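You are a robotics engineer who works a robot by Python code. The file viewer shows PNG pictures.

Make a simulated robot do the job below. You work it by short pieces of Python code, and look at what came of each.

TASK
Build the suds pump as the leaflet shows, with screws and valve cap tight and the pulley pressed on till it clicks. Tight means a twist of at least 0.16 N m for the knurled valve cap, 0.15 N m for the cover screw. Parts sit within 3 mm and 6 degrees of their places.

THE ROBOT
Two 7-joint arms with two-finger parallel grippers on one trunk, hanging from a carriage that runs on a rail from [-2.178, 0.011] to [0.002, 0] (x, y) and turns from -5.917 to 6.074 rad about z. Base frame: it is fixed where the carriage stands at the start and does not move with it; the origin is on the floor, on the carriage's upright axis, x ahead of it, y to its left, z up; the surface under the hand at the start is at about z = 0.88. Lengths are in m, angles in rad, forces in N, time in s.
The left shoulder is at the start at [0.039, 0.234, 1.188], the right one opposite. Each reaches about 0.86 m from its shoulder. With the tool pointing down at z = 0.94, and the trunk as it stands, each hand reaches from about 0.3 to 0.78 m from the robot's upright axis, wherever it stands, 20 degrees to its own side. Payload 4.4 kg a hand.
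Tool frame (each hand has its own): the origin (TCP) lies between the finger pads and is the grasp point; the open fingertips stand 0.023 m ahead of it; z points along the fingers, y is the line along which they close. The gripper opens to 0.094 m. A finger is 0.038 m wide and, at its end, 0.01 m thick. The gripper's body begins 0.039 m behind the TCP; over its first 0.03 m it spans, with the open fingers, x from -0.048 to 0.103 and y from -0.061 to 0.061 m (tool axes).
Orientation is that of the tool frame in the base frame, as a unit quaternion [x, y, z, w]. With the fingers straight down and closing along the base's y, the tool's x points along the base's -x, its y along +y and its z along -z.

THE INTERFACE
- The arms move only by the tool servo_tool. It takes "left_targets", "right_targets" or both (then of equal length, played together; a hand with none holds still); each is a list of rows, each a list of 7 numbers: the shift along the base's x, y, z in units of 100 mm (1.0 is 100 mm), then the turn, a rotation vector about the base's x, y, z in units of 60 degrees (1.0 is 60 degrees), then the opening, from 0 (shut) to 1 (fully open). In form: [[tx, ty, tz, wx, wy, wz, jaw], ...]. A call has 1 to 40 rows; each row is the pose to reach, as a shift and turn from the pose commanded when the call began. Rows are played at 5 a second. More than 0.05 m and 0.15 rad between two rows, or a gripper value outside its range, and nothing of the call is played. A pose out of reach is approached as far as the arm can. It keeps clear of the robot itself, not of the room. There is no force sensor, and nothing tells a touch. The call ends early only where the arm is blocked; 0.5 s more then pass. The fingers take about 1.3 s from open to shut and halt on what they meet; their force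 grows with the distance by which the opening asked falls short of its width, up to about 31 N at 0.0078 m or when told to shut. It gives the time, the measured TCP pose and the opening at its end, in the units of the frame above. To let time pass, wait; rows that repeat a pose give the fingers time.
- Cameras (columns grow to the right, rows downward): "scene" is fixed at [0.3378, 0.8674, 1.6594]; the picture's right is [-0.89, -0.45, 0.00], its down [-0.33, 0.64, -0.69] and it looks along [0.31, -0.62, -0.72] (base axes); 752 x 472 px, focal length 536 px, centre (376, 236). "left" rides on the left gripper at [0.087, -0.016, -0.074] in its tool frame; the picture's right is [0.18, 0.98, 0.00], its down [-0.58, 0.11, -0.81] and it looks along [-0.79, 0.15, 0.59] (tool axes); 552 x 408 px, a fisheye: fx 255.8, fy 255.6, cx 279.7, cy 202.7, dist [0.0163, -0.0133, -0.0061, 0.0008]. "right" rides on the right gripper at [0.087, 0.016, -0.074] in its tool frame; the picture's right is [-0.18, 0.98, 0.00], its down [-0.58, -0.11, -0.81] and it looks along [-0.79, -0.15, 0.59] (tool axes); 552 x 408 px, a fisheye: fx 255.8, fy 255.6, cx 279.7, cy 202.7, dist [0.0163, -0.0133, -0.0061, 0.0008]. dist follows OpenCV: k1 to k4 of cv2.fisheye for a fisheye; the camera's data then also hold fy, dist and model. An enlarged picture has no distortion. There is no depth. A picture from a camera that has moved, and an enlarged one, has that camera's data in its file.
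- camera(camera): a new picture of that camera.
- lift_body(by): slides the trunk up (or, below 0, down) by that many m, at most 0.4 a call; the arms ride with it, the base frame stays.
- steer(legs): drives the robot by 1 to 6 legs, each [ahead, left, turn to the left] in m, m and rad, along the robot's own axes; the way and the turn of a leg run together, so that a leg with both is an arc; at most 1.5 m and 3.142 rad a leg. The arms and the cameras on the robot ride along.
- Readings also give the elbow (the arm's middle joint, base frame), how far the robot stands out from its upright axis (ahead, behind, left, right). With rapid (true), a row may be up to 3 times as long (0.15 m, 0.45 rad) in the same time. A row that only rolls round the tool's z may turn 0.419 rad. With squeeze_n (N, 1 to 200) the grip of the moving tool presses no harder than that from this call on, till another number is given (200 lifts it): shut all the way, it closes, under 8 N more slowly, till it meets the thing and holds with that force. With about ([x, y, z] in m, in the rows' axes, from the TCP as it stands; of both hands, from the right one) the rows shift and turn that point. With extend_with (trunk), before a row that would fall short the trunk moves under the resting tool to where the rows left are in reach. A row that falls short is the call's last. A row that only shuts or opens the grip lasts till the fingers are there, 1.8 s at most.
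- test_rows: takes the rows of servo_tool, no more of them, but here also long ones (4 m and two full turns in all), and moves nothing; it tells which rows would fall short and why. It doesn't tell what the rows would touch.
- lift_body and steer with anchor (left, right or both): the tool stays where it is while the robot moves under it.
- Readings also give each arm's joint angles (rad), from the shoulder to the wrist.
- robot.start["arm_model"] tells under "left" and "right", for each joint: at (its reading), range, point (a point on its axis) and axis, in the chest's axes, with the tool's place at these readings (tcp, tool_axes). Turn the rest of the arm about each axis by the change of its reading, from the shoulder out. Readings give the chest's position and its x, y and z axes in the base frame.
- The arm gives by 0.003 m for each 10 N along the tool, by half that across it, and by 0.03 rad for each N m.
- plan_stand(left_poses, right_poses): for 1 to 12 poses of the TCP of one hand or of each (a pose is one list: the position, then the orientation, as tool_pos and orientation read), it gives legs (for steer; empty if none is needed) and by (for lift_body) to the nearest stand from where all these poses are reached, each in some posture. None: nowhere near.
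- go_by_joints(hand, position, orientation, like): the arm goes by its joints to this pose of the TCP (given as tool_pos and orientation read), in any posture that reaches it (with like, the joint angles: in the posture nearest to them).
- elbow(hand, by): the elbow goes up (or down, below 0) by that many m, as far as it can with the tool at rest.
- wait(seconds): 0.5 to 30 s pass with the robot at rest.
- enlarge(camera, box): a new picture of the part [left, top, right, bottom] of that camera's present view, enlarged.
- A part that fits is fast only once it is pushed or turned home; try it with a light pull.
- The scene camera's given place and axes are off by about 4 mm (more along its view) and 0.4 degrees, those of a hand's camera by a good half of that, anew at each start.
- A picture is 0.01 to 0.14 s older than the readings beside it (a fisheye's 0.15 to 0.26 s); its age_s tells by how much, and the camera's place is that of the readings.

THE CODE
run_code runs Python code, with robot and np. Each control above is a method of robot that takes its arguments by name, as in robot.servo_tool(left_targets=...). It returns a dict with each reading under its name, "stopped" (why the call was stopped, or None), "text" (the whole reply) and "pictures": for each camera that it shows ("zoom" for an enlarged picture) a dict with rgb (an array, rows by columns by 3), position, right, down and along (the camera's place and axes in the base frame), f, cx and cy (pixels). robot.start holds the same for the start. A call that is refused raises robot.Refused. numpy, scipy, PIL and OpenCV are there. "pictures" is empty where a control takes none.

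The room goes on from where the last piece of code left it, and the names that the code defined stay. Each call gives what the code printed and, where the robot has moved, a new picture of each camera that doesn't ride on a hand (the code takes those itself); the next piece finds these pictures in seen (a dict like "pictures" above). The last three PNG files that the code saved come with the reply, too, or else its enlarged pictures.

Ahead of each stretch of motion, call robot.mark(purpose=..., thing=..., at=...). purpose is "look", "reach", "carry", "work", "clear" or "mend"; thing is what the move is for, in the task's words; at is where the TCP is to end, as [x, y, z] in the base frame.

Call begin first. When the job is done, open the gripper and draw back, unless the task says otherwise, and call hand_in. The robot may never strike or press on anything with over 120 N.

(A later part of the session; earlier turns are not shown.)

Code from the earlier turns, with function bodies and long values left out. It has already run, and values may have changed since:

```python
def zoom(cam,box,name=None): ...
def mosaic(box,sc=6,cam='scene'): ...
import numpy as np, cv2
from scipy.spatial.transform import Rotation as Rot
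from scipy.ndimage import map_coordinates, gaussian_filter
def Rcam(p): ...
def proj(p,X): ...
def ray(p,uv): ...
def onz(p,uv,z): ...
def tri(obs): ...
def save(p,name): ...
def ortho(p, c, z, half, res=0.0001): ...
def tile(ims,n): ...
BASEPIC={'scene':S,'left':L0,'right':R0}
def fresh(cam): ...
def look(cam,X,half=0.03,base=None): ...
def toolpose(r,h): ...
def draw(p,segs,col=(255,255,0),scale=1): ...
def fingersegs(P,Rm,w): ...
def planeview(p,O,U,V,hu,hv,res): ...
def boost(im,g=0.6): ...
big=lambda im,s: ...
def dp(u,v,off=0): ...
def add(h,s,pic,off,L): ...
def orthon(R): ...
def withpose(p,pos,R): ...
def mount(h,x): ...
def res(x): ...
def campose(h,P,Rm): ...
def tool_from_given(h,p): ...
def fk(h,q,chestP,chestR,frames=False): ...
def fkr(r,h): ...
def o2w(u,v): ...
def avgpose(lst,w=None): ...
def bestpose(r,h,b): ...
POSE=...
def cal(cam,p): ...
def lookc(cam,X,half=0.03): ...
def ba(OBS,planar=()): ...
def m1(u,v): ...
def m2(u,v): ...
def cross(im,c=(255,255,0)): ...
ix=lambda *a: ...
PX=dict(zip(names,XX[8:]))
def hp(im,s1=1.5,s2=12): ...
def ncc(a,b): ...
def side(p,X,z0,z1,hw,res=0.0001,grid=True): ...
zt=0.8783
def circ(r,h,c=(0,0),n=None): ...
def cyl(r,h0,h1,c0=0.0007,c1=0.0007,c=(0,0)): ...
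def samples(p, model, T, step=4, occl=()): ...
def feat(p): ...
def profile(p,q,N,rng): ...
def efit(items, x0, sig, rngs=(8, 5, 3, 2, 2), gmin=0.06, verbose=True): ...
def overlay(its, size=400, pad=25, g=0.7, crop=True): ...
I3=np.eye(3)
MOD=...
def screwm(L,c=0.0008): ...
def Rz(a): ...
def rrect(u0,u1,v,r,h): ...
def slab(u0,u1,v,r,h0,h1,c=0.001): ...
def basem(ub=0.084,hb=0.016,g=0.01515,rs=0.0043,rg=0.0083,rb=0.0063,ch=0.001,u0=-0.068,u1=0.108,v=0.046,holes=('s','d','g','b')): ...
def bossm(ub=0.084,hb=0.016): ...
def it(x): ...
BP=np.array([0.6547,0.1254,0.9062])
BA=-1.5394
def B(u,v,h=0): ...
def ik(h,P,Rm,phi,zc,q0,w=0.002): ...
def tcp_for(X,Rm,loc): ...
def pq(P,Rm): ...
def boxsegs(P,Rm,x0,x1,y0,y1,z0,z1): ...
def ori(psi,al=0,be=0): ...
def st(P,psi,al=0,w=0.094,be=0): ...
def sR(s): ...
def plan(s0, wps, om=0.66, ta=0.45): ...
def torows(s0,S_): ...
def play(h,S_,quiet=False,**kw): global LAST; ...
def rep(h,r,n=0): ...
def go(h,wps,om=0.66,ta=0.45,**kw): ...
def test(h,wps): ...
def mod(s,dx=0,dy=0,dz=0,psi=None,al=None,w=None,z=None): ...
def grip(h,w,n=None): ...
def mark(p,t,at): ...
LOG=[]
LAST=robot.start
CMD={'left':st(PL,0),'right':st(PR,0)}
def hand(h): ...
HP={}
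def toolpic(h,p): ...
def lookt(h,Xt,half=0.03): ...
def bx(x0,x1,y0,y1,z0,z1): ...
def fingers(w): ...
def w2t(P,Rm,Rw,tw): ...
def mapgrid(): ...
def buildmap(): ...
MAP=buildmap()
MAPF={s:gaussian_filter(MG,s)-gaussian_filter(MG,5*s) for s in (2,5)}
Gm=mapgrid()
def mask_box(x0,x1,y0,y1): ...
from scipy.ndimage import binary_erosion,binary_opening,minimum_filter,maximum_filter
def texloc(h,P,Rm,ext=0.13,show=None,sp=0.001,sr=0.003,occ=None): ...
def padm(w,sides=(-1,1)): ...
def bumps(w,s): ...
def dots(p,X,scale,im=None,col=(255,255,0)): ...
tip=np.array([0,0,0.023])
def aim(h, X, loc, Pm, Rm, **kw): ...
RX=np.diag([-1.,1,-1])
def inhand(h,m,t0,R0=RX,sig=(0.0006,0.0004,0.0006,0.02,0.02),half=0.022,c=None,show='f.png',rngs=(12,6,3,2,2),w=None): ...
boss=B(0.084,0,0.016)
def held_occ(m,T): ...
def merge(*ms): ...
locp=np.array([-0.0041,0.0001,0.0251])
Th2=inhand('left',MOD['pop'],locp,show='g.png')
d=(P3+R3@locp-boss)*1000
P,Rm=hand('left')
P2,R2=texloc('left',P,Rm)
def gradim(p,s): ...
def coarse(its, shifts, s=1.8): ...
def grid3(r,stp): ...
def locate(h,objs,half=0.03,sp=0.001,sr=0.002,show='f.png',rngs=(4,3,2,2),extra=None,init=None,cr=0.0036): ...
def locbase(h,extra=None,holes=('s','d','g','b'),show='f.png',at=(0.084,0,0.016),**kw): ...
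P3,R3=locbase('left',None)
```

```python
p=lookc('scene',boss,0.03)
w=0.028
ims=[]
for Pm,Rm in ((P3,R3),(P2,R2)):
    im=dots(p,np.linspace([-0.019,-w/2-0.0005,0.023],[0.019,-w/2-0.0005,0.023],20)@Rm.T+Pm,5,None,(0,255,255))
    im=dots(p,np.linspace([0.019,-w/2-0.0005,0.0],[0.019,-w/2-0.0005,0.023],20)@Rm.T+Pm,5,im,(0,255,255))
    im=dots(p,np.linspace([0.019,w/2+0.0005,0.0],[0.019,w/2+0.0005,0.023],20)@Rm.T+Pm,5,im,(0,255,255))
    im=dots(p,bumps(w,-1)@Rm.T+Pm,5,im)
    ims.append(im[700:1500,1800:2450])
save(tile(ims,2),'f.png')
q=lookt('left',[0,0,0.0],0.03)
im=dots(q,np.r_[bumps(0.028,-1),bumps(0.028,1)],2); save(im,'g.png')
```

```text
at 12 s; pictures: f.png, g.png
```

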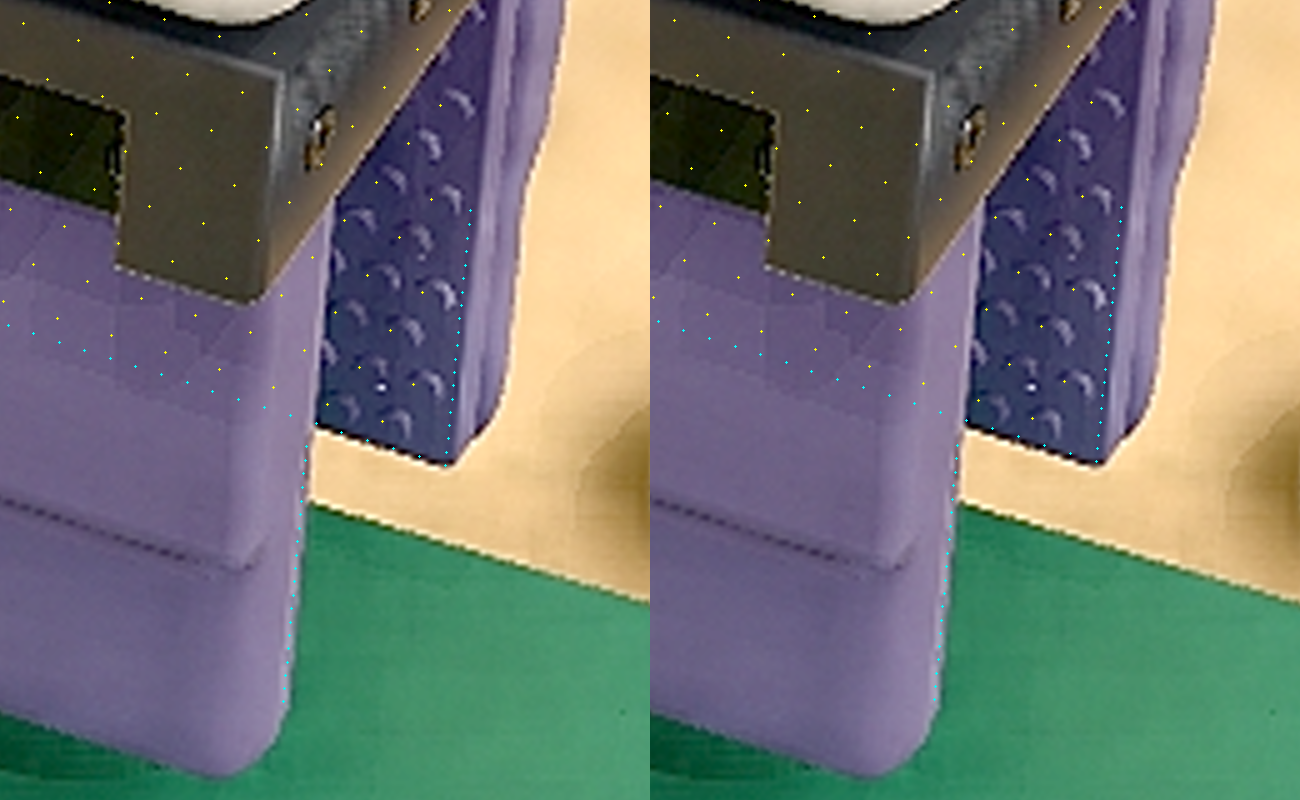

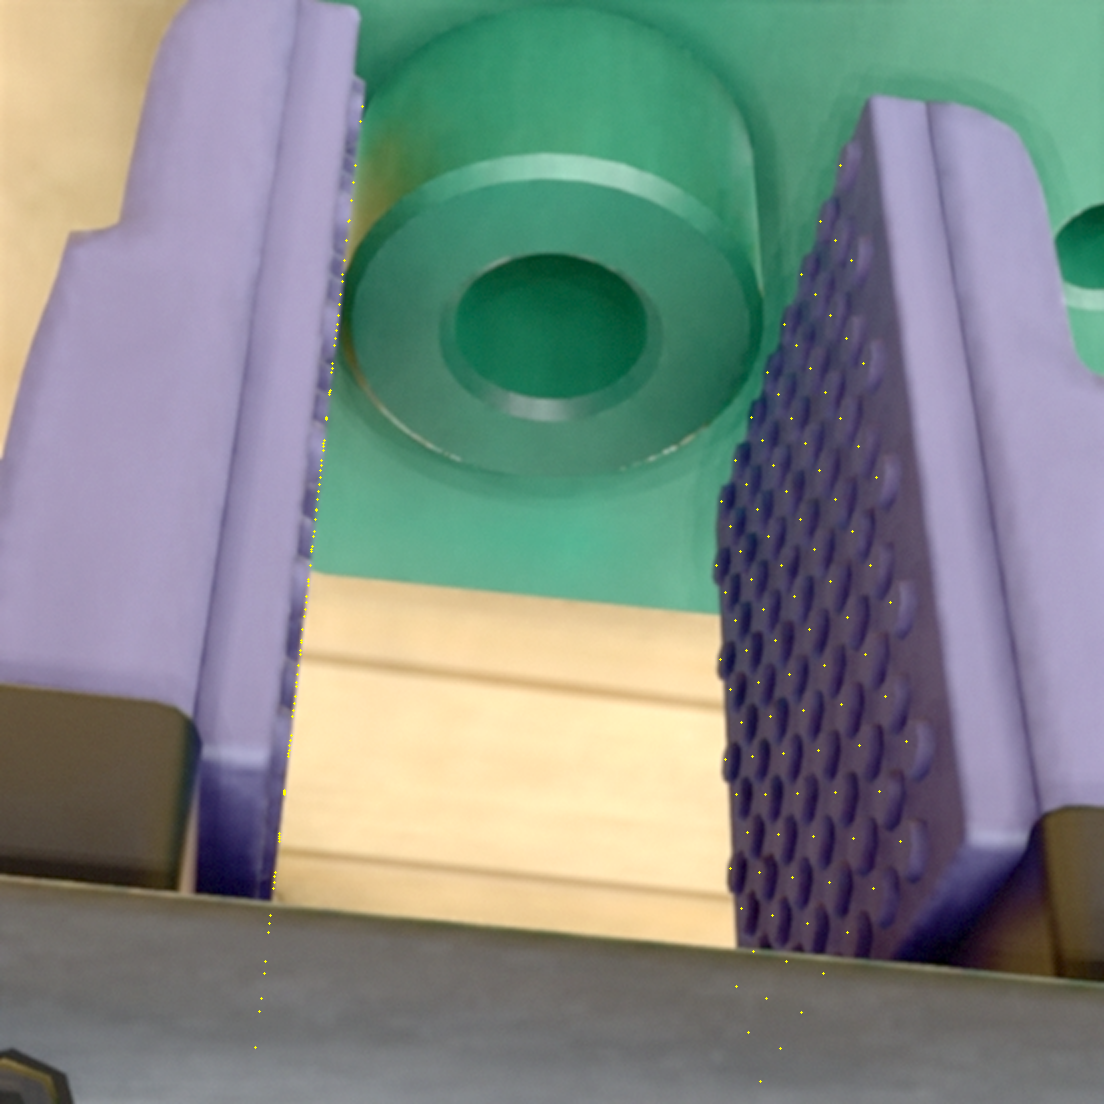

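```python
AL=-50
Rs=ori(206,AL); locs=np.array([-0.019,0,0.023])
gs=st(tcp_for(PX['spring']+[0.001,0.0005,0.007],Rs,locs),206,AL,0.03)
mid=st([0.66,0.20,1.05],120,-15,0.03)
wps=[(mod(CMD['left'],dz=0.045),0.10,0.03),(mid,0.2)]
test('left',wps)
mark('reach','valve spring',gs)
r=go('left',wps,om=0.7)
r=robot.steer(legs=[[0,0,float(np.radians(-55))]],anchor='left'); LAST=r; print(r['text']); rep('left',r)
```

```text
test 20 every row is in reach
left rows 19 t 16.4 read-cmd [ 0.2 -1.1 -0.4] fk-cmd [ 0.4 -0.6  0.6] rot [ 5.  -0.4  0.3] w 0.0297 q [ 1.54  0.59 -1.46  1.28  1.61 -1.4   2.78] el [0.37 0.41 1.18] zc 1.191
clock: 24.6
left_tool_pos: [0.6592, 0.201, 1.0494]
left_orientation: [0.86, -0.494, 0.114, 0.064]
left_gripper_width: 0.0297
left_joint angles: [1.55, 2.15, -1.518, 1.951, 1.665, -1.347, 2.85]
left_elbow: [0.3789, 0.4386, 1.1971]
right_tool_pos: [0.2151, -0.5831, 1.1924]
right_orientation: [0.46, 0.888, -0.001, 0.0]
right_gripper_width: 0.094
right_joint angles: [1.618, 0.442, -1.154, 1.332, 1.504, -2.004, 0.885]
right_elbow: [-0.0789, -0.5321, 1.221]
trunk travel left (down, up): [-0.328, 0.442]
robot x, y, heading: [-0.0021, 0.0016, -0.952]
stands out: [0.657, 0.203, 0.708, 0.451]
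chest position: [-0.001, -0.0003, 1.1912]
chest axes: [[0.5757, -0.8176, 0.0001], [0.8176, 0.5757, -0.0001], [0.0, 0.0001, 1.0]]
left rows 0 t 24.6 read-cmd [-0.8  1.  -0.6] fk-cmd [0.3 1.2 0.1] rot [ 1.  -2.4  4.7] w 0.0297 q [ 1.55  2.15 -1.52  1.95  1.66 -1.35  2.85] el [0.38 0.44 1.2 ] zc 1.191
at 25 s; pictures: scene
```

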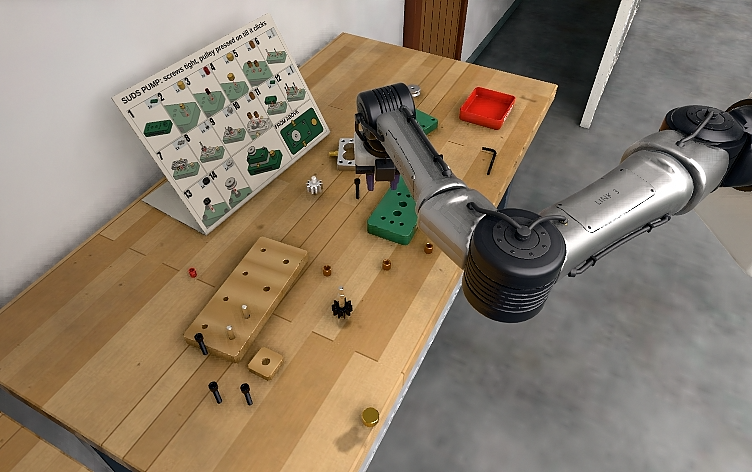

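```python
r=robot.lift_body(by=-0.10,anchor='left'); LAST=r; rep('left',r)
gs[3]=-154
hov=mod(gs,dz=0.03,dx=-0.004,dy=-0.002)
wps=[(st([0.70,0.27,1.04],-40,0,0.03),0.2,0.05),(st([0.89,0.42,1.00],-154,AL,0.03),0.2,0.05),(hov,0.1)]
test('left',wps)
test('left',wps+[(gs,0.1)]);
```

```text
left rows 0 t 26.9 read-cmd [-0.9  1.5 -0.2] fk-cmd [-1.1  0.  -0.3] rot [ 1.  -2.4  4.7] w 0.0297 q [ 1.53  2.11 -1.22  1.9   1.76 -1.61  2.88] el [0.39 0.43 1.11] zc 1.092
test 40 every row is in reach
test 40 every row is in reach
at 27 s; pictures: scene
```

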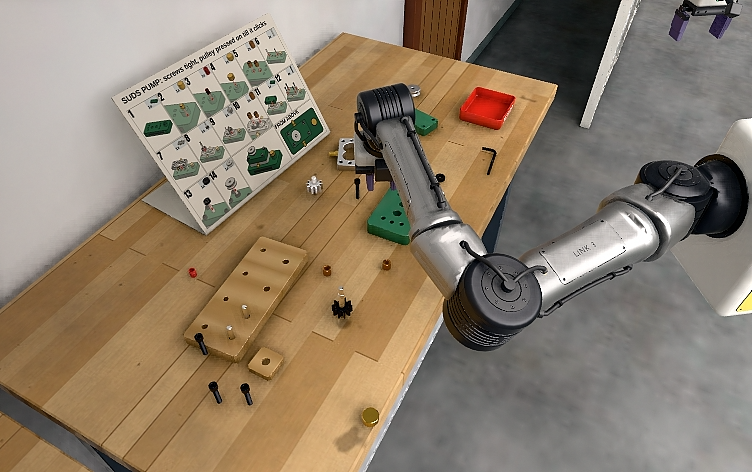

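```python
def woodmask(M):
    rr=M.astype(float)+1; w=(np.abs(rr[...,1]/rr[...,0]-0.76)<0.12)&(np.abs(rr[...,2]/rr[...,0]-0.45)<0.2)&(rr[...,0]>60)
    for x0,x1,y0,y1 in [(0.735,0.885,0.28,0.58),(0.672,0.735,0.505,0.565),(0.48,0.53,0.515,0.565),(0.48,0.497,-1,1),(0.57,0.61,0.40,0.44)]:
        w[(Gm[...,0]>x0)&(Gm[...,0]<x1)&(Gm[...,1]>y0)&(Gm[...,1]<y1)]=False
    return minimum_filter(maximum_filter(w,5),41)
wood=woodmask(MAP)
def addmap():
    global wood
    M=buildmap(); w=woodmask(M); new=w&~wood; g=np.log(M.astype(np.float32).mean(2)+5)
    for s in MAPF: MAPF[s][new]=(gaussian_filter(g,s)-gaussian_filter(g,5*s))[new]
    MAP[new]=M[new]; wood=wood|w
addmap()
r=go('left',wps,om=0.72)
P3,R3=locate('left',[(MOD['spring'],I3,PX['spring'],PX['spring']+[0,0,0.008])])
P,Rm=hand('left'); P2,R2=texloc('left',P,Rm)
save(big(BASEPIC['left']['rgb'],1.5),'l.png')
```

```text
left rows 39 t 35.0 read-cmd [-0.7  1.9  0.6] fk-cmd [-0.6  2.2 -0.2] rot [-3.   0.7  5.6] w 0.0297 q [ 1.01  1.78 -1.48  0.84  1.35 -0.58 -2.31] el [0.5  0.35 1.12] zc 1.094
  n 75 med|e| 0.09 sd [0.13 0.12 0.47 1.83 1.86 2.  ]
  vis-read [1.9 0.4 0.4]  vis-cmd [0.83 2.59 0.53] [-2.4  0.5  5.2]
  tex n 168 med 0.05 d [ 2.2 -0.2 -0.4  0.7 -1.4  0.5] sd [0.2 0.2 0.2 1.5 1.8 0.8] tex-cmd [ 1.15  2.01 -0.29] [-1.7 -1.   5.7]
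at 35 s; pictures: scene, f.png, l.png
```

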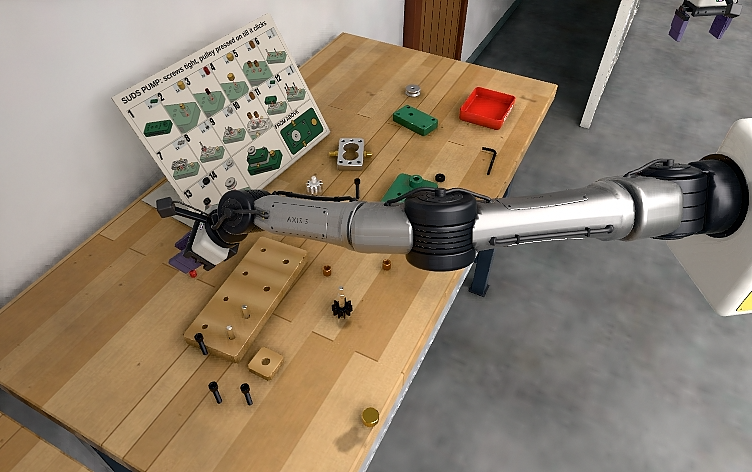

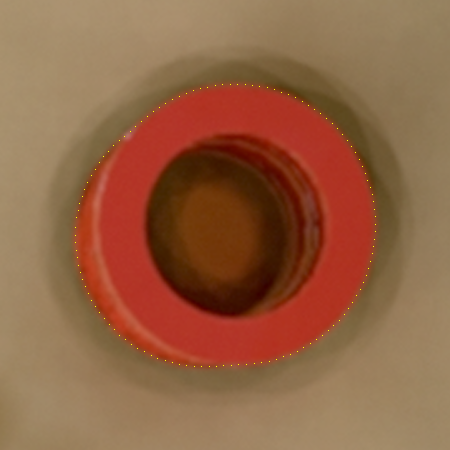

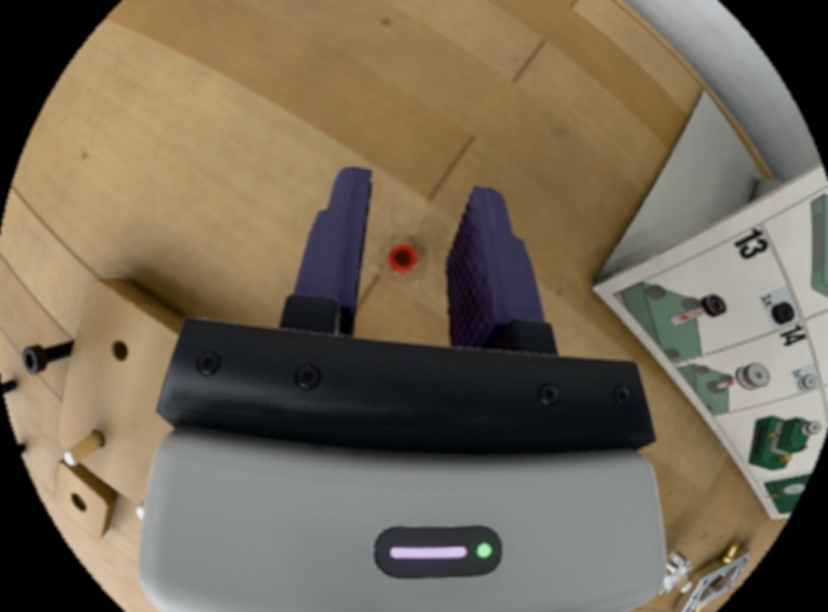

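```python
Pm=np.r_[P3[:2],(P3[2]+2*P2[2])/3]
g=aim('left',PX['spring']+[0.001,0.0005,0.007],locs,Pm,R3,w=0.026)
r=go('left',[(mod(g,dz=0.015),0.06,0.01),(g,0.04)])
P3,R3=locate('left',[(MOD['spring'],I3,PX['spring'],PX['spring']+[0,0,0.008])])
P,Rm=hand('left'); P2,R2=texloc('left',P,Rm)
print('corner-spring',(P3+R3@locs-PX['spring'])*1000,(P2+R2@locs-PX['spring'])*1000)
save(lookc('scene',PX['spring']+[-0.03,-0.01,0.02],0.06),'g.png')
```

```text
left rows 6 t 37.1 read-cmd [-1.6  1.9 -0.4] fk-cmd [-0.6  2.8  0.4] rot [-2.4 -1.9  5.9] w 0.0319 q [ 0.99  1.73 -1.57  0.79  1.4  -0.5  -2.28] el [0.5  0.34 1.11] zc 1.094
  n 62 med|e| 0.10 sd [0.08 0.07 0.44 1.88 1.89 2.  ]
  vis-read [2.  0.4 0.2]  vis-cmd [0.89 2.94 0.22] [-2.1 -0.6  6.6]
  tex n 155 med 0.05 d [ 2.3  0.  -1.5 -0.7 -1.2  0.2] sd [0.1 0.1 0.1 1.4 1.6 0.8] tex-cmd [ 1.24  2.57 -1.44] [-2.7 -1.9  6.8]
corner-spring [1.0856 0.8557 7.2431] [1.4707 0.4709 5.59  ]
at 37 s; pictures: scene, f.png, g.png
```

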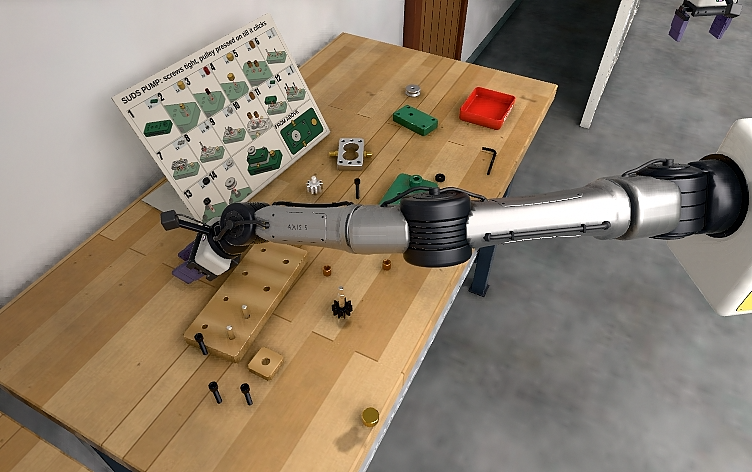

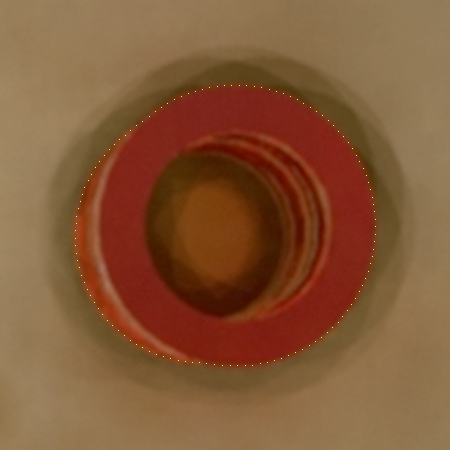

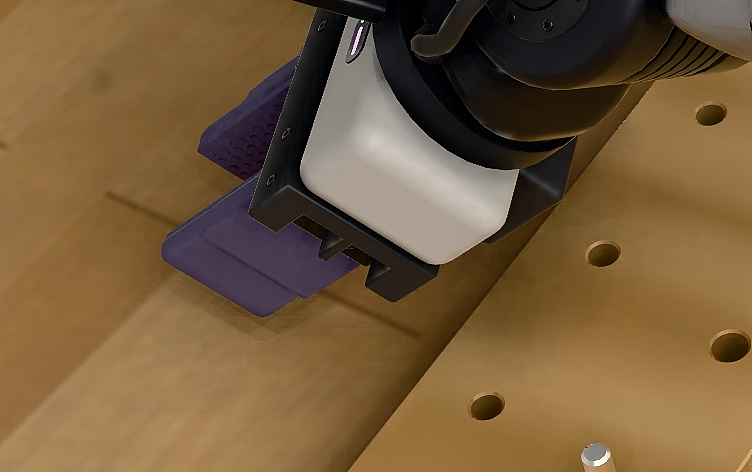

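```python
r=grip('left',0,10)
P,Rm=hand('left'); P2,R2=texloc('left',P,Rm)
Rh=R2.T@Rz(np.radians(-154)); t0=R2.T@(PX['spring']-P2); t0[1]=0; print(t0*1000)
def inhand(h,m,t0,R0=RX,sig=(0.0006,0.0004,0.0006,0.02,0.02),half=0.022,c=None,show='f.png',rngs=(6,3,2,2),w=None,cr=0.0012,extra=[]):
    t0=np.asarray(t0,float)
    p=lookt(h,t0+R0@[0,0,0.005] if c is None else c,half); oc=fingers(w or LAST[h+'_gripper_width'])+extra
    T=lambda x:(R0@Rot.from_rotvec([x[3],x[4],0]).as_matrix(),x[:3])
    it=lambda x:[(p,m,T(x),oc)]
    sh=grid3(cr,0.0003); d=t0-p['position']; d/=np.linalg.norm(d); sh=sh-np.outer(sh@d,d)
    sc=coarse(it(np.r_[t0,0,0]),sh); sc=sc/max(sc.max(),1e-9)-0.01*(np.linalg.norm(sh,axis=1)/0.001)**2
    x=efit(it,np.r_[t0+sh[sc.argmax()],0,0],sig,rngs=rngs); print('  in hand',np.round(x*1000,2))
    if show: save(overlay(it(x),500,60),show)
    return T(x)
MOD['spring']=dict(hulls=[cyl(0.006,0,0.016,0.0003,0.0002)],curves=[circ(0.0039,0.016)])
Th=inhand('left',MOD['spring'],t0,Rh,show='g.png')
if 0.009<r['left_gripper_width']<0.013:
    hov=st(tcp_for(boss+[0,0,0.005],ori(-175,AL),Th[1]),-175,AL,0)
    mark('carry','valve spring',mod(hov,dz=-0.01))
    r=go('left',[(mod(CMD['left'],dz=0.085,dx=-0.01,dy=-0.005),0.12,0.04),(mod(hov,dz=0.04),0.22,0.025),(hov,0.06)])
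    hand('left'); Th2=inhand('left',MOD['spring'],Th[1],Th[0],show='h.png')
    P3,R3=locbase('left',held_occ(MOD['spring'],Th2))
    print('part-hole',(P3+R3@Th2[1]-boss)*1000,'axis',R3@Th2[0][:,2])
```

```text
left rows 1 t 38.9 read-cmd [-0.2  2.4 -0.7] fk-cmd [-0.2  2.   0.7] rot [-2.4 -1.9  5.9] w 0.0112 q [ 0.99  1.73 -1.57  0.79  1.39 -0.51 -2.28] el [0.5  0.34 1.11] zc 1.094
  tex n 177 med 0.05 d [ 1.8 -0.2 -1.5 -0.4 -1.   0.4] sd [0.1 0.1 0.1 1.2 1.5 0.6] tex-cmd [ 1.51  2.11 -1.47] [-2.  -2.8  6.9]
[-24.2918   0.      25.3376]
  n 55 med|e| 0.18 sd [ 0.39  0.25  0.39 15.88 17.38]
  in hand [-24.31  -0.33  25.49  -4.02   1.91]
left rows 19 t 43.0 read-cmd [0.6 2.6 0.9] fk-cmd [-0.5  2.  -0.1] rot [-1.8 -1.9  6.8] w 0.0112 q [ 0.95  1.8  -1.14  2.37  0.67 -1.49 -1.35] el [0.49 0.35 1.14] zc 1.093
  n 48 med|e| 0.11 sd [ 0.41  0.25  0.41 15.89 17.55]
  in hand [-24.31  -0.32  25.47   0.24   2.25]
  n 217 med|e| 0.17 sd [0.1  0.18 0.25 2.09 2.15 0.92]
  vis-read [ 0.5 -0.6 -0.7]  vis-cmd [ 0.98  1.5  -0.84] [-2.1  0.2  5.6]
part-hole [0.964  1.4442 4.1732] axis [-0.0018 -0.0049  1.    ]
at 43 s; pictures: scene, g.png, h.png, f.png
```

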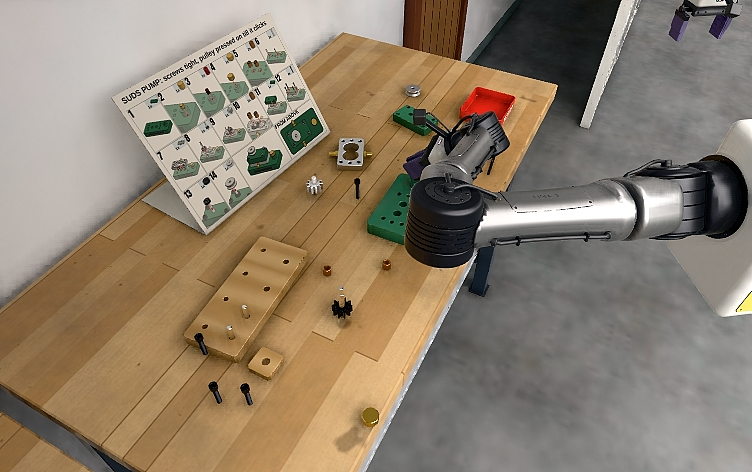

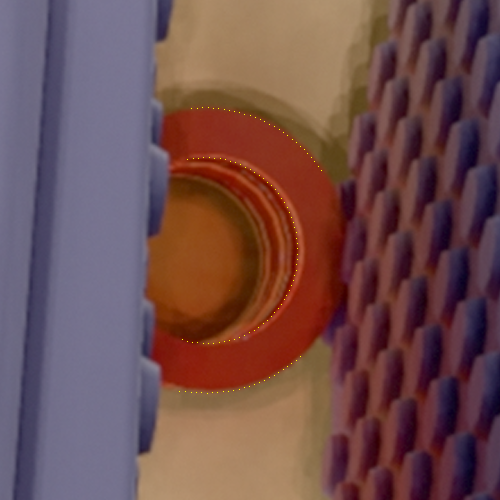

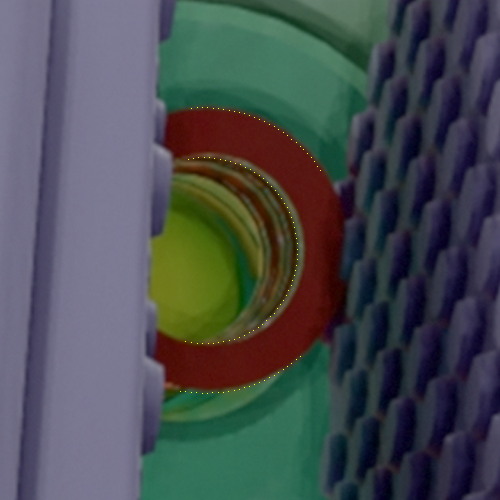

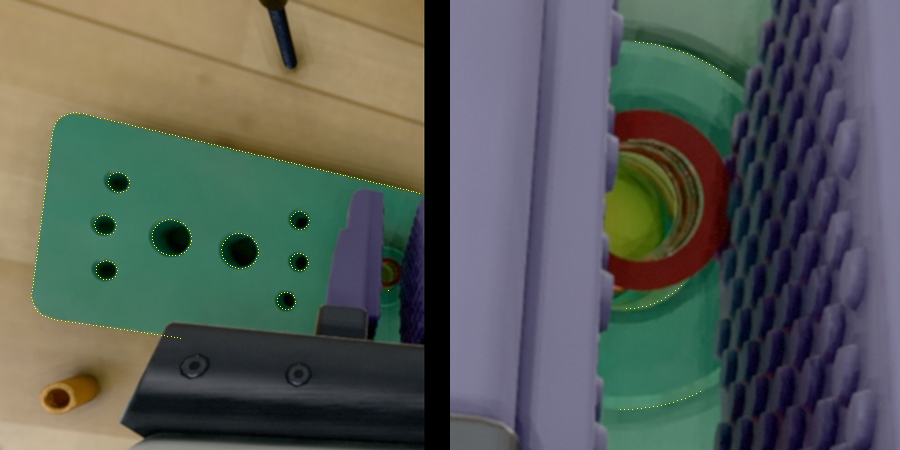

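```python
g=aim('left',boss+[0,0,-0.004],Th2[1],P3,R3)
r=go('left',[(mod(g,dz=0.0055),0.015,0.001),(g,0.015)])
hand('left'); Th3=inhand('left',MOD['spring'],Th2[1],Th2[0],show='h.png')
P3,R3=locbase('left',held_occ(MOD['spring'],Th3))
print('part-hole',(P3+R3@Th3[1]-boss)*1000,'axis',R3@Th3[0][:,2])
```

```text
left rows 6 t 44.2 read-cmd [-1.   2.4 -1.4] fk-cmd [-0.4  2.5  1.1] rot [-2.   2.6  6.8] w 0.0112 q [ 0.94  1.79 -1.15  2.37  0.65 -1.48 -1.34] el [0.5  0.35 1.13] zc 1.093
  n 50 med|e| 0.17 sd [ 0.4   0.25  0.38 15.9  17.48]
  in hand [-24.11  -0.33  25.28   0.49   1.29]
  n 148 med|e| 0.23 sd [0.11 0.23 0.32 2.49 2.6  1.35]
  vis-read [ 0.5 -0.9 -0.4]  vis-cmd [-0.18  1.72 -0.6 ] [-2.5 -0.3  1.1]
part-hole [-1.1648  0.1926 -3.4879] axis [-0.0036 -0.0041  1.    ]
at 44 s; pictures: scene, h.png, f.png
```

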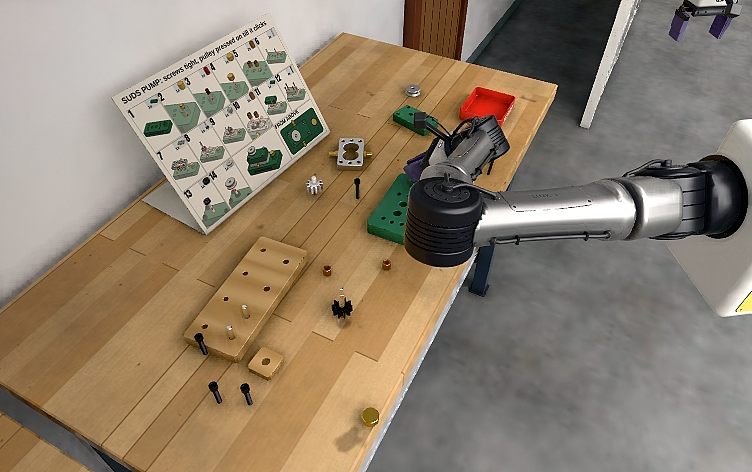

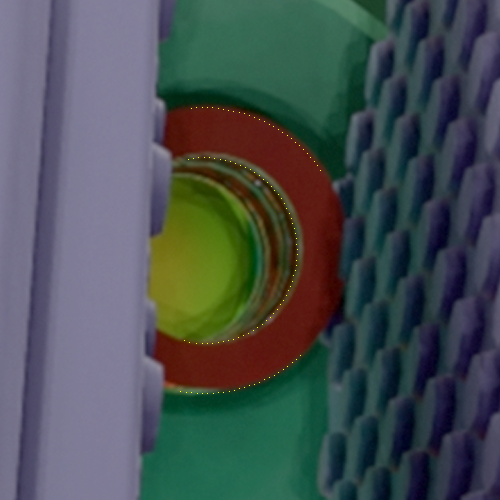

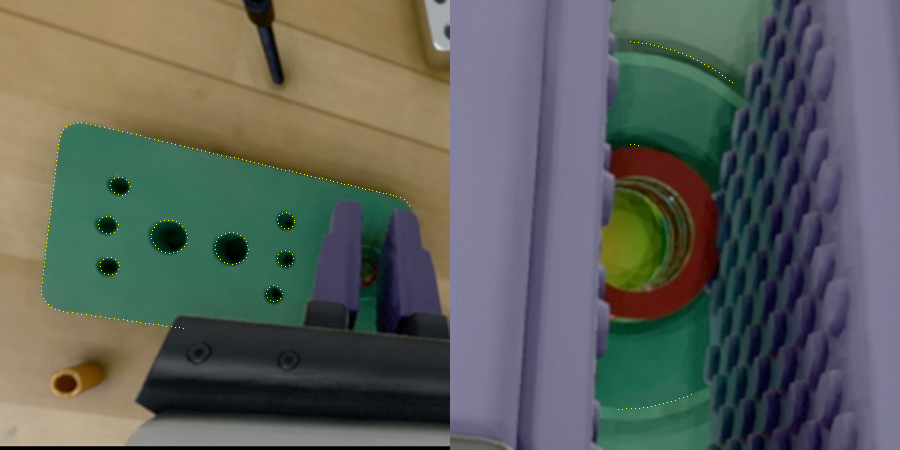

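```python
mark('clear','valve spring',mod(CMD['left'],dz=0.05))
r=grip('left',0.024)
P3,R3=locbase('left',None)
p=lookt('left',R3.T@(boss-P3),0.018)
its=[(p,MOD['spring'],w2t(P3,R3,I3,boss+[0,0,-0.016-0.006]),())]
save(big(boost(p['rgb']),1.4),'g.png')
pw=withpose(p,*campose('left',P3,R3))
for z in (0.0,-0.002,-0.004,-0.006,-0.008):
    x=efit(lambda x:[(pw,dict(curves=[circ(0.0039,0)]),(I3,x),())],boss+[0,0,z],[0.0003,0.0003,0.01],rngs=(4,3,2),verbose=True); print((x-boss)*1000)
```

```text
left rows 1 t 45.0 read-cmd [-1.   2.4 -1.4] fk-cmd [-0.5  2.5  1.1] rot [-2.   2.6  6.8] w 0.0241 q [ 0.94  1.79 -1.15  2.37  0.65 -1.48 -1.34] el [0.5  0.35 1.13] zc 1.093
  n 297 med|e| 0.15 sd [0.08 0.06 0.14 1.23 2.4  1.34]
  vis-read [ 1.4 -0.4 -1.5]  vis-cmd [ 0.7   2.27 -1.74] [-2.8  2.1  6.2]
  n 40 med|e| 0.70 sd [0.07 0.1  1.17]
[ 0.1789 -0.0423 -0.9189]
  n 27 med|e| 0.78 sd [0.08 0.1  1.36]
[-0.0111  0.0265 -2.475 ]
  n 41 med|e| 0.41 sd [0.07 0.1  0.9 ]
[ 0.0589 -0.0262 -6.815 ]
  n 39 med|e| 0.28 sd [0.05 0.1  0.83]
[-0.0043 -0.0221 -7.0159]
  n 65 med|e| 0.17 sd [0.03 0.06 0.54]
[-0.0452  0.4094 -5.6815]
at 45 s; pictures: scene, f.png, g.png
```

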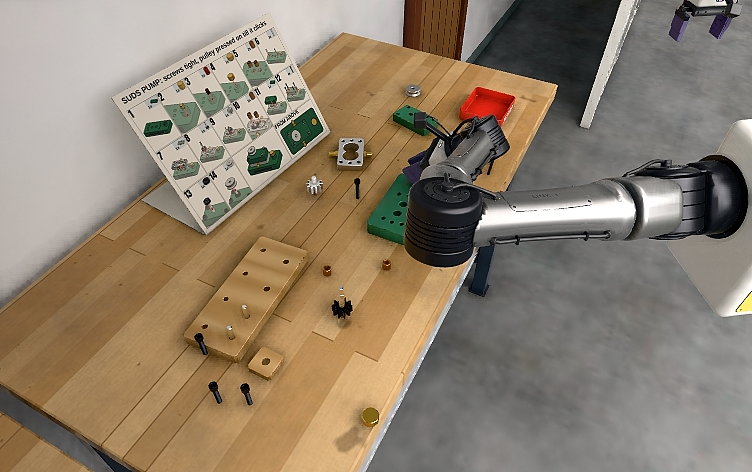

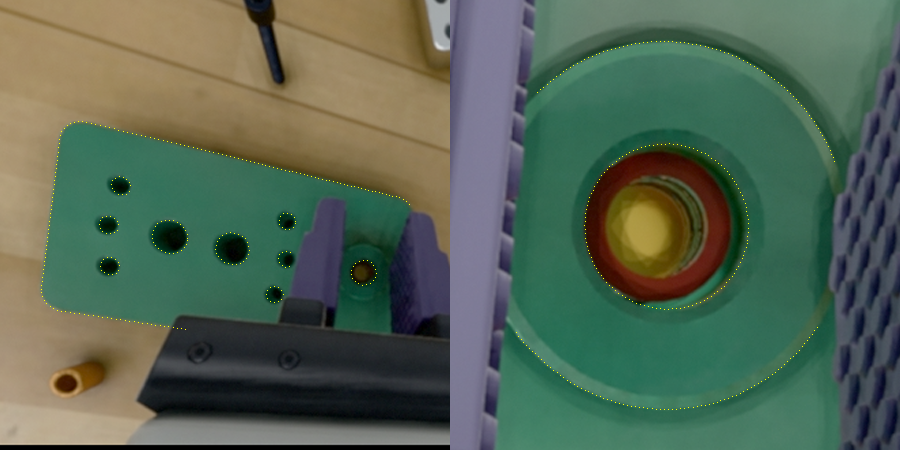

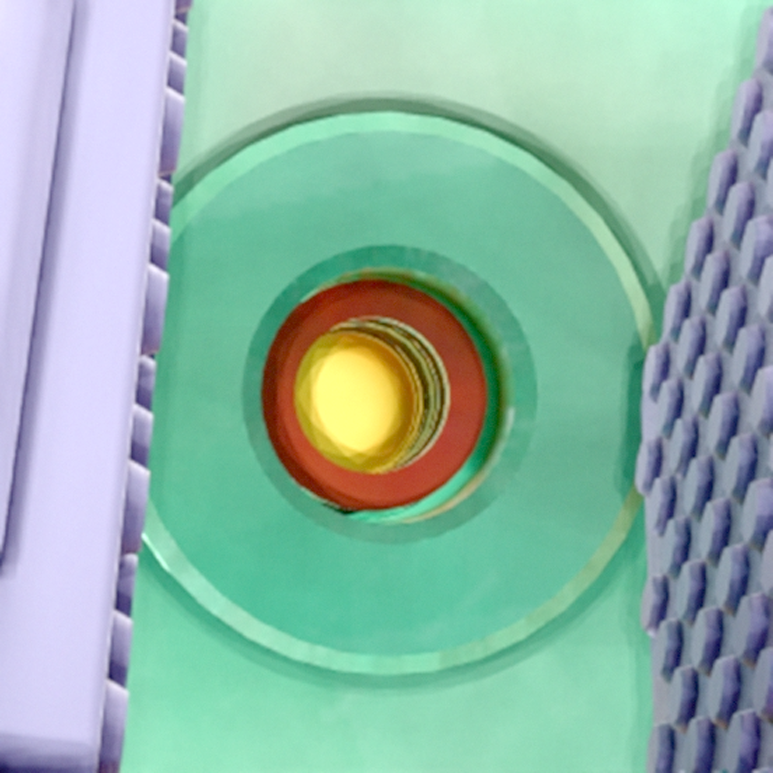

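```python
def heading(r): return np.arctan2(r['chest axes'][1][0],r['chest axes'][0][0])
print(np.degrees(heading(LAST)))
def turn(deg,anchor=None):
    global LAST
    a0=heading(LAST); kw={} if anchor is None else dict(anchor=anchor)
    r=robot.steer(legs=[[0,0,float(np.radians(deg))]],**kw); LAST=r; d=heading(r)-a0
    for h in CMD:
        if anchor in(h,'both'): continue
        CMD[h][:3]=Rz(d)@CMD[h][:3]; CMD[h][3]+=np.degrees(d)
    print('turned',np.degrees(d),'now',np.degrees(heading(r)),r['stopped'])
    for h in CMD: rep(h,r)
    return r
Pq,Rq=avgpose([toolpose(LAST,'right'),fkr(LAST,'right')]); CMD['right']=st(Pq,np.degrees(heading(LAST)))
gc=st(tcp_for(PX['cap']*[1,1,0]+[0,0,zt+0.0085],ori(-45),tip),-45,0,0.048)
mark('reach','knurled valve cap',gc)
r=go('left',[(mod(CMD['left'],dz=0.04),0.1,0.025),(st([0.625,0.13,1.0],-140,0,0.04),0.2)],om=0.72)
r=turn(16)
wps=[(mod(gc,z=1.0),0.22,0.04),(mod(gc,dz=0.025),0.1)]
test('left',wps+[(gc,0.1)]);
```

```text
54.84931944886685
left rows 11 t 47.5 read-cmd [-1.   2.5 -0.4] fk-cmd [-0.6  2.6  1.6] rot [-2.1  5.6  4.2] w 0.0391 q [ 1.17  2.   -1.11  2.05  1.76 -1.58 -1.39] el [0.44 0.4  1.16] zc 1.093
turned -16.369084649569494 now 38.48353337666168 None
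left rows 0 t 49.0 read-cmd [-75.1 354.2   0.7] fk-cmd [-74.5 354.3   2. ] rot [ -2.8   3.6 573. ] w 0.0391 q [ 1.17  2.   -1.11  2.05  1.76 -1.58 -1.39] el [0.31 0.51 1.16] zc 1.093
right rows 0 t 49.0 read-cmd [330.  121.5   0.8] fk-cmd [328.7 122.1   2. ] rot [   -2.     -0.7 -1344.2] w 0.0940 q [ 1.62  0.44 -1.15  1.33  1.5  -2.    0.88] el [ 0.08 -0.53  1.12] zc 1.093
test 21 left hand would fall short: row 14, 15, 16, 17, 18, 19, 20, 21 (row 14: the arm is stretched; short by 0.014 m and 0.052 rad; no clear posture reaches the last pose from here; with extend_with the robot looks for a place from which the rows are in reach)
at 49 s; pictures: scene
```

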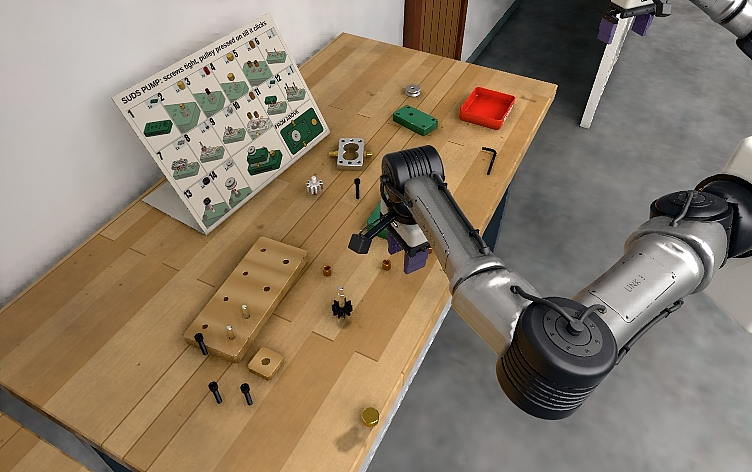

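```python
def heading(r): return np.arctan2(r['chest axes'][0][1],r['chest axes'][0][0])
d=np.radians(2*16.36908)
for h in CMD: CMD[h][:3]=Rz(d)@CMD[h][:3]
CMD['left'][3]+=np.degrees(d); CMD['right'][3]=np.degrees(heading(LAST))
for h in CMD: rep(h,LAST); print(CMD[h])
t=test('left',wps+[(gc,0.1)])
if 'every row' in t['text']:
    r=go('left',wps,om=0.72)
    P3,R3=locate('left',[(MOD['cap'],I3,PX['cap'],PX['cap']+[0,0,0.012])])
    P,Rm=hand('left'); P2,R2=texloc('left',P,Rm)
    save(big(BASEPIC['left']['rgb'],1.5),'l.png')
```

```text
left rows 0 t 49.0 read-cmd [-1.8  1.9  0.7] fk-cmd [-1.2  2.   2. ] rot [-3.7  2.6  1.6] w 0.0391 q [ 1.17  2.   -1.11  2.05  1.76 -1.58 -1.39] el [0.31 0.51 1.16] zc 1.093
[   0.563     0.3009    1.     -123.6309    0.        0.        0.04  ]
right rows 0 t 49.0 read-cmd [1.3 0.3 0.8] fk-cmd [-0.   0.9  2. ] rot [-1.9  0.7 -0.9] w 0.0940 q [ 1.62  0.44 -1.15  1.33  1.5  -2.    0.88] el [ 0.08 -0.53  1.12] zc 1.093
[  0.3707  -0.499    1.0929 -38.4835   0.       0.       0.094 ]
test 17 every row is in reach
left rows 14 t 52.5 read-cmd [-0.6  1.  -1.7] fk-cmd [-1.5  0.2 -0.7] rot [-3.7  1.5  1.4] w 0.0480 q [ 1.24  2.32 -1.55  1.71  1.77 -1.32 -0.75] el [0.19 0.53 1.17] zc 1.094
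  n 81 med|e| 0.46 sd [0.16 0.13 0.21 1.96 1.98 2.  ]
  vis-read [0.  1.6 1.1]  vis-cmd [-1.33  2.38 -0.08] [-3.2  0.3  2. ]
  tex n 71 med 0.05 d [ 1.2  1.1 -0.5 -0.8 -0.   1.3] sd [0.1 0.2 0.2 1.2 1.6 1.3] tex-cmd [-0.14  1.87 -1.72] [-4.   0.3  3.3]
at 52 s; pictures: scene, f.png, l.png
```

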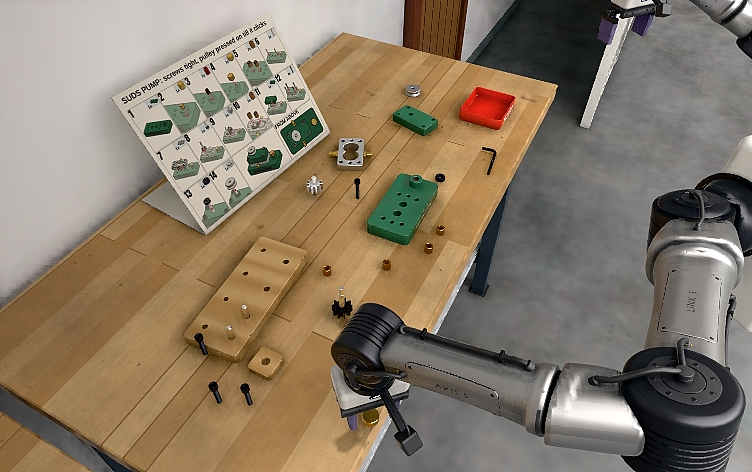

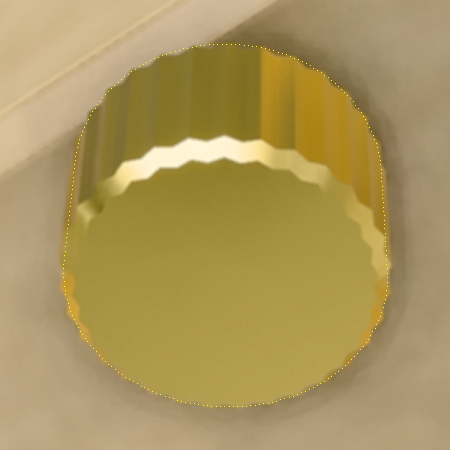

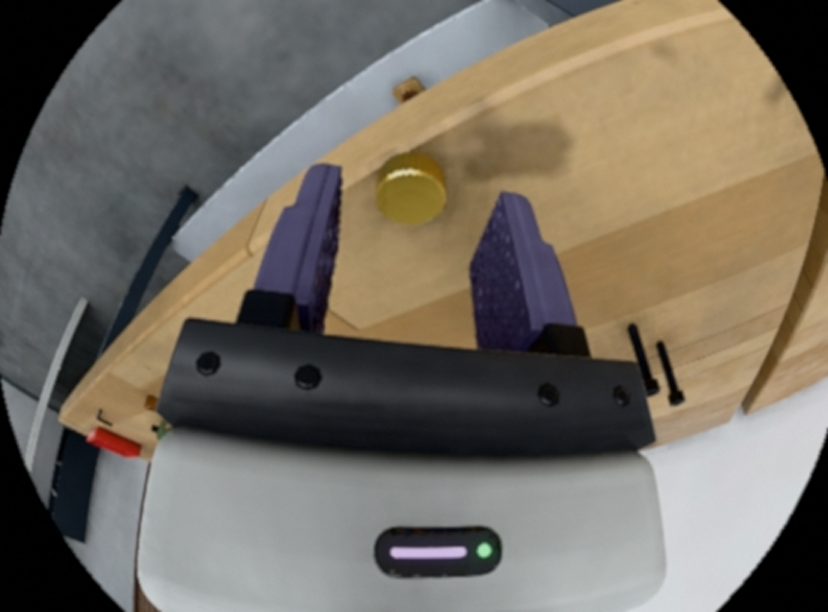

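```python
def capm(r=0.0129,h0=0.005,h1=0.019): return dict(hulls=[cyl(r,h0,h1,0.0003,0.0008)])
def objfit(h,m,X,Pm,Rm,half=0.025,sig=(0.001,0.001,0.0001),show='f.png',c=(0,0,0.01),R0=I3):
    p=lookt(h,Rm.T@(np.asarray(X)+c-Pm),half); oc=fingers(LAST[h+'_gripper_width'])
    it=lambda x:[(p,m,w2t(Pm,Rm,R0,x),oc)]
    sh=grid3(0.003,0.0003); sh=sh[np.abs(sh[:,2])<1e-6]; sc=coarse(it(X),sh@Rm); X0=X+sh[sc.argmax()]
    x=efit(it,X0,sig,rngs=(4,3,2,2)); print('  obj',np.round(x,4),'moved',np.round((x-X)*1000,2))
    if show: save(overlay(it(x),500,40),show)
    return x
for rr_ in (0.0129,0.0128,0.0127,0.0126):
    X=objfit('left',capm(rr_),np.r_[PX['cap'][:2],zt],P2,R2,show=None)
MOD['cap']=capm(0.01275); X=objfit('left',MOD['cap'],np.r_[PX['cap'][:2],zt],P2,R2,show=None)
g=aim('left',X+[0,0,0.009],tip,P2,R2,w=0.040)
r=go('left',[(g,0.04)])
P,Rm=hand('left'); P2,R2=texloc('left',P,Rm); X=objfit('left',MOD['cap'],X,P2,R2)
print('cap in tool',R2.T@(X-P2)*1000)
```

```text
n 62 med|e| 0.35 sd [0.08 0.05 0.09]
  obj [0.507  0.5435 0.8783] moved [ 0.14  0.06 -0.01]
  n 61 med|e| 0.34 sd [0.07 0.05 0.09]
  obj [0.5072 0.5435 0.8783] moved [ 0.29  0.05 -0.01]
  n 84 med|e| 0.36 sd [0.06 0.05 0.09]
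  obj [0.5072 0.5436 0.8783] moved [0.34 0.15 0.  ]
  n 80 med|e| 0.31 sd [0.06 0.04 0.09]
  obj [0.5073 0.5437 0.8783] moved [0.36 0.25 0.02]
  n 65 med|e| 0.39 sd [0.07 0.05 0.09]
  obj [0.5072 0.5436 0.8783] moved [0.28 0.1  0.01]
left rows 6 t 53.8 read-cmd [-0.7  0.5  1.8] fk-cmd [-1.2  0.9  1.4] rot [-3.7  1.5  1.4] w 0.0411 q [ 1.25  2.3  -1.6   1.71  1.75 -1.28 -0.74] el [0.19 0.53 1.16] zc 1.094
  tex n 44 med 0.08 d [ 1.   1.7  0.6 -0.7  0.4  1.6] sd [0.3 0.2 0.4 1.7 1.9 1.7] tex-cmd [-0.09  2.65  1.92] [-4.   1.6  3.2]
  n 98 med|e| 0.50 sd [0.07 0.05 0.08]
  obj [0.5073 0.5435 0.8783] moved [ 0.09 -0.09 -0.01]
cap in tool [-0.6385 -0.5209 35.6507]
at 54 s; pictures: scene, f.png
```

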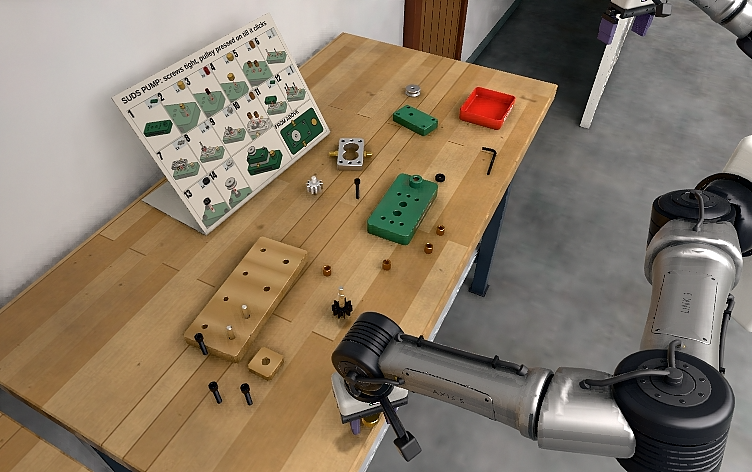

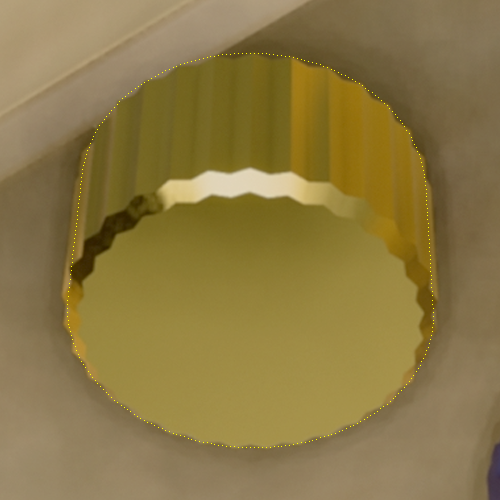

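```python
g=aim('left',X+[0,0,0.0095],tip,P2,R2)
r=go('left',[(g,0.02)])
P,Rm=hand('left'); P2,R2=texloc('left',P,Rm); print('cap in tool',R2.T@(X-P2)*1000)
r=grip('left',0,15)
P,Rm=hand('left'); P2,R2=texloc('left',P,Rm); t0=R2.T@(X-P2); print('cap in tool',t0*1000)
t0[1]=0
Th=inhand('left',MOD['cap'],t0,R2.T@Rz(np.radians(-45)),sig=(0.0004,0.0004,0.0002,0.01,0.01),c=t0+[0,0,-0.012])
```

```text
left rows 2 t 54.4 read-cmd [-0.1  2.5  3.1] fk-cmd [-1.3  1.4  1.9] rot [-3.7  1.5  1.4] w 0.0411 q [ 1.26  2.3  -1.61  1.71  1.75 -1.28 -0.74] el [0.19 0.53 1.16] zc 1.094
  tex n 49 med 0.05 d [ 1.5  1.  -0.5 -0.9 -0.5  0.7] sd [0.2 0.2 0.3 1.5 1.7 1.5] tex-cmd [0.41 2.72 1.7 ] [-4.8  1.1  2. ]
cap in tool [ 0.349  -0.3585 32.2828]
left rows 1 t 55.6 read-cmd [-0.1  2.6  3. ] fk-cmd [-1.3  1.5  1.9] rot [-3.7  1.5  1.4] w 0.0252 q [ 1.26  2.3  -1.61  1.71  1.75 -1.28 -0.74] el [0.19 0.53 1.16] zc 1.094
  tex n 55 med 0.05 d [ 1.   0.9 -1.1 -0.6  1.2  0.8] sd [0.3 0.2 0.4 1.5 2.  1.5] tex-cmd [-0.05  2.73  1.05] [-4.5  2.8  2.6]
cap in tool [-0.0284 -0.0078 31.6311]
  n 66 med|e| 0.49 sd [0.15 0.09 0.12 8.12 7.16]
  in hand [-0.05  0.33 31.53  1.8   2.49]
at 56 s; pictures: scene, f.png
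```

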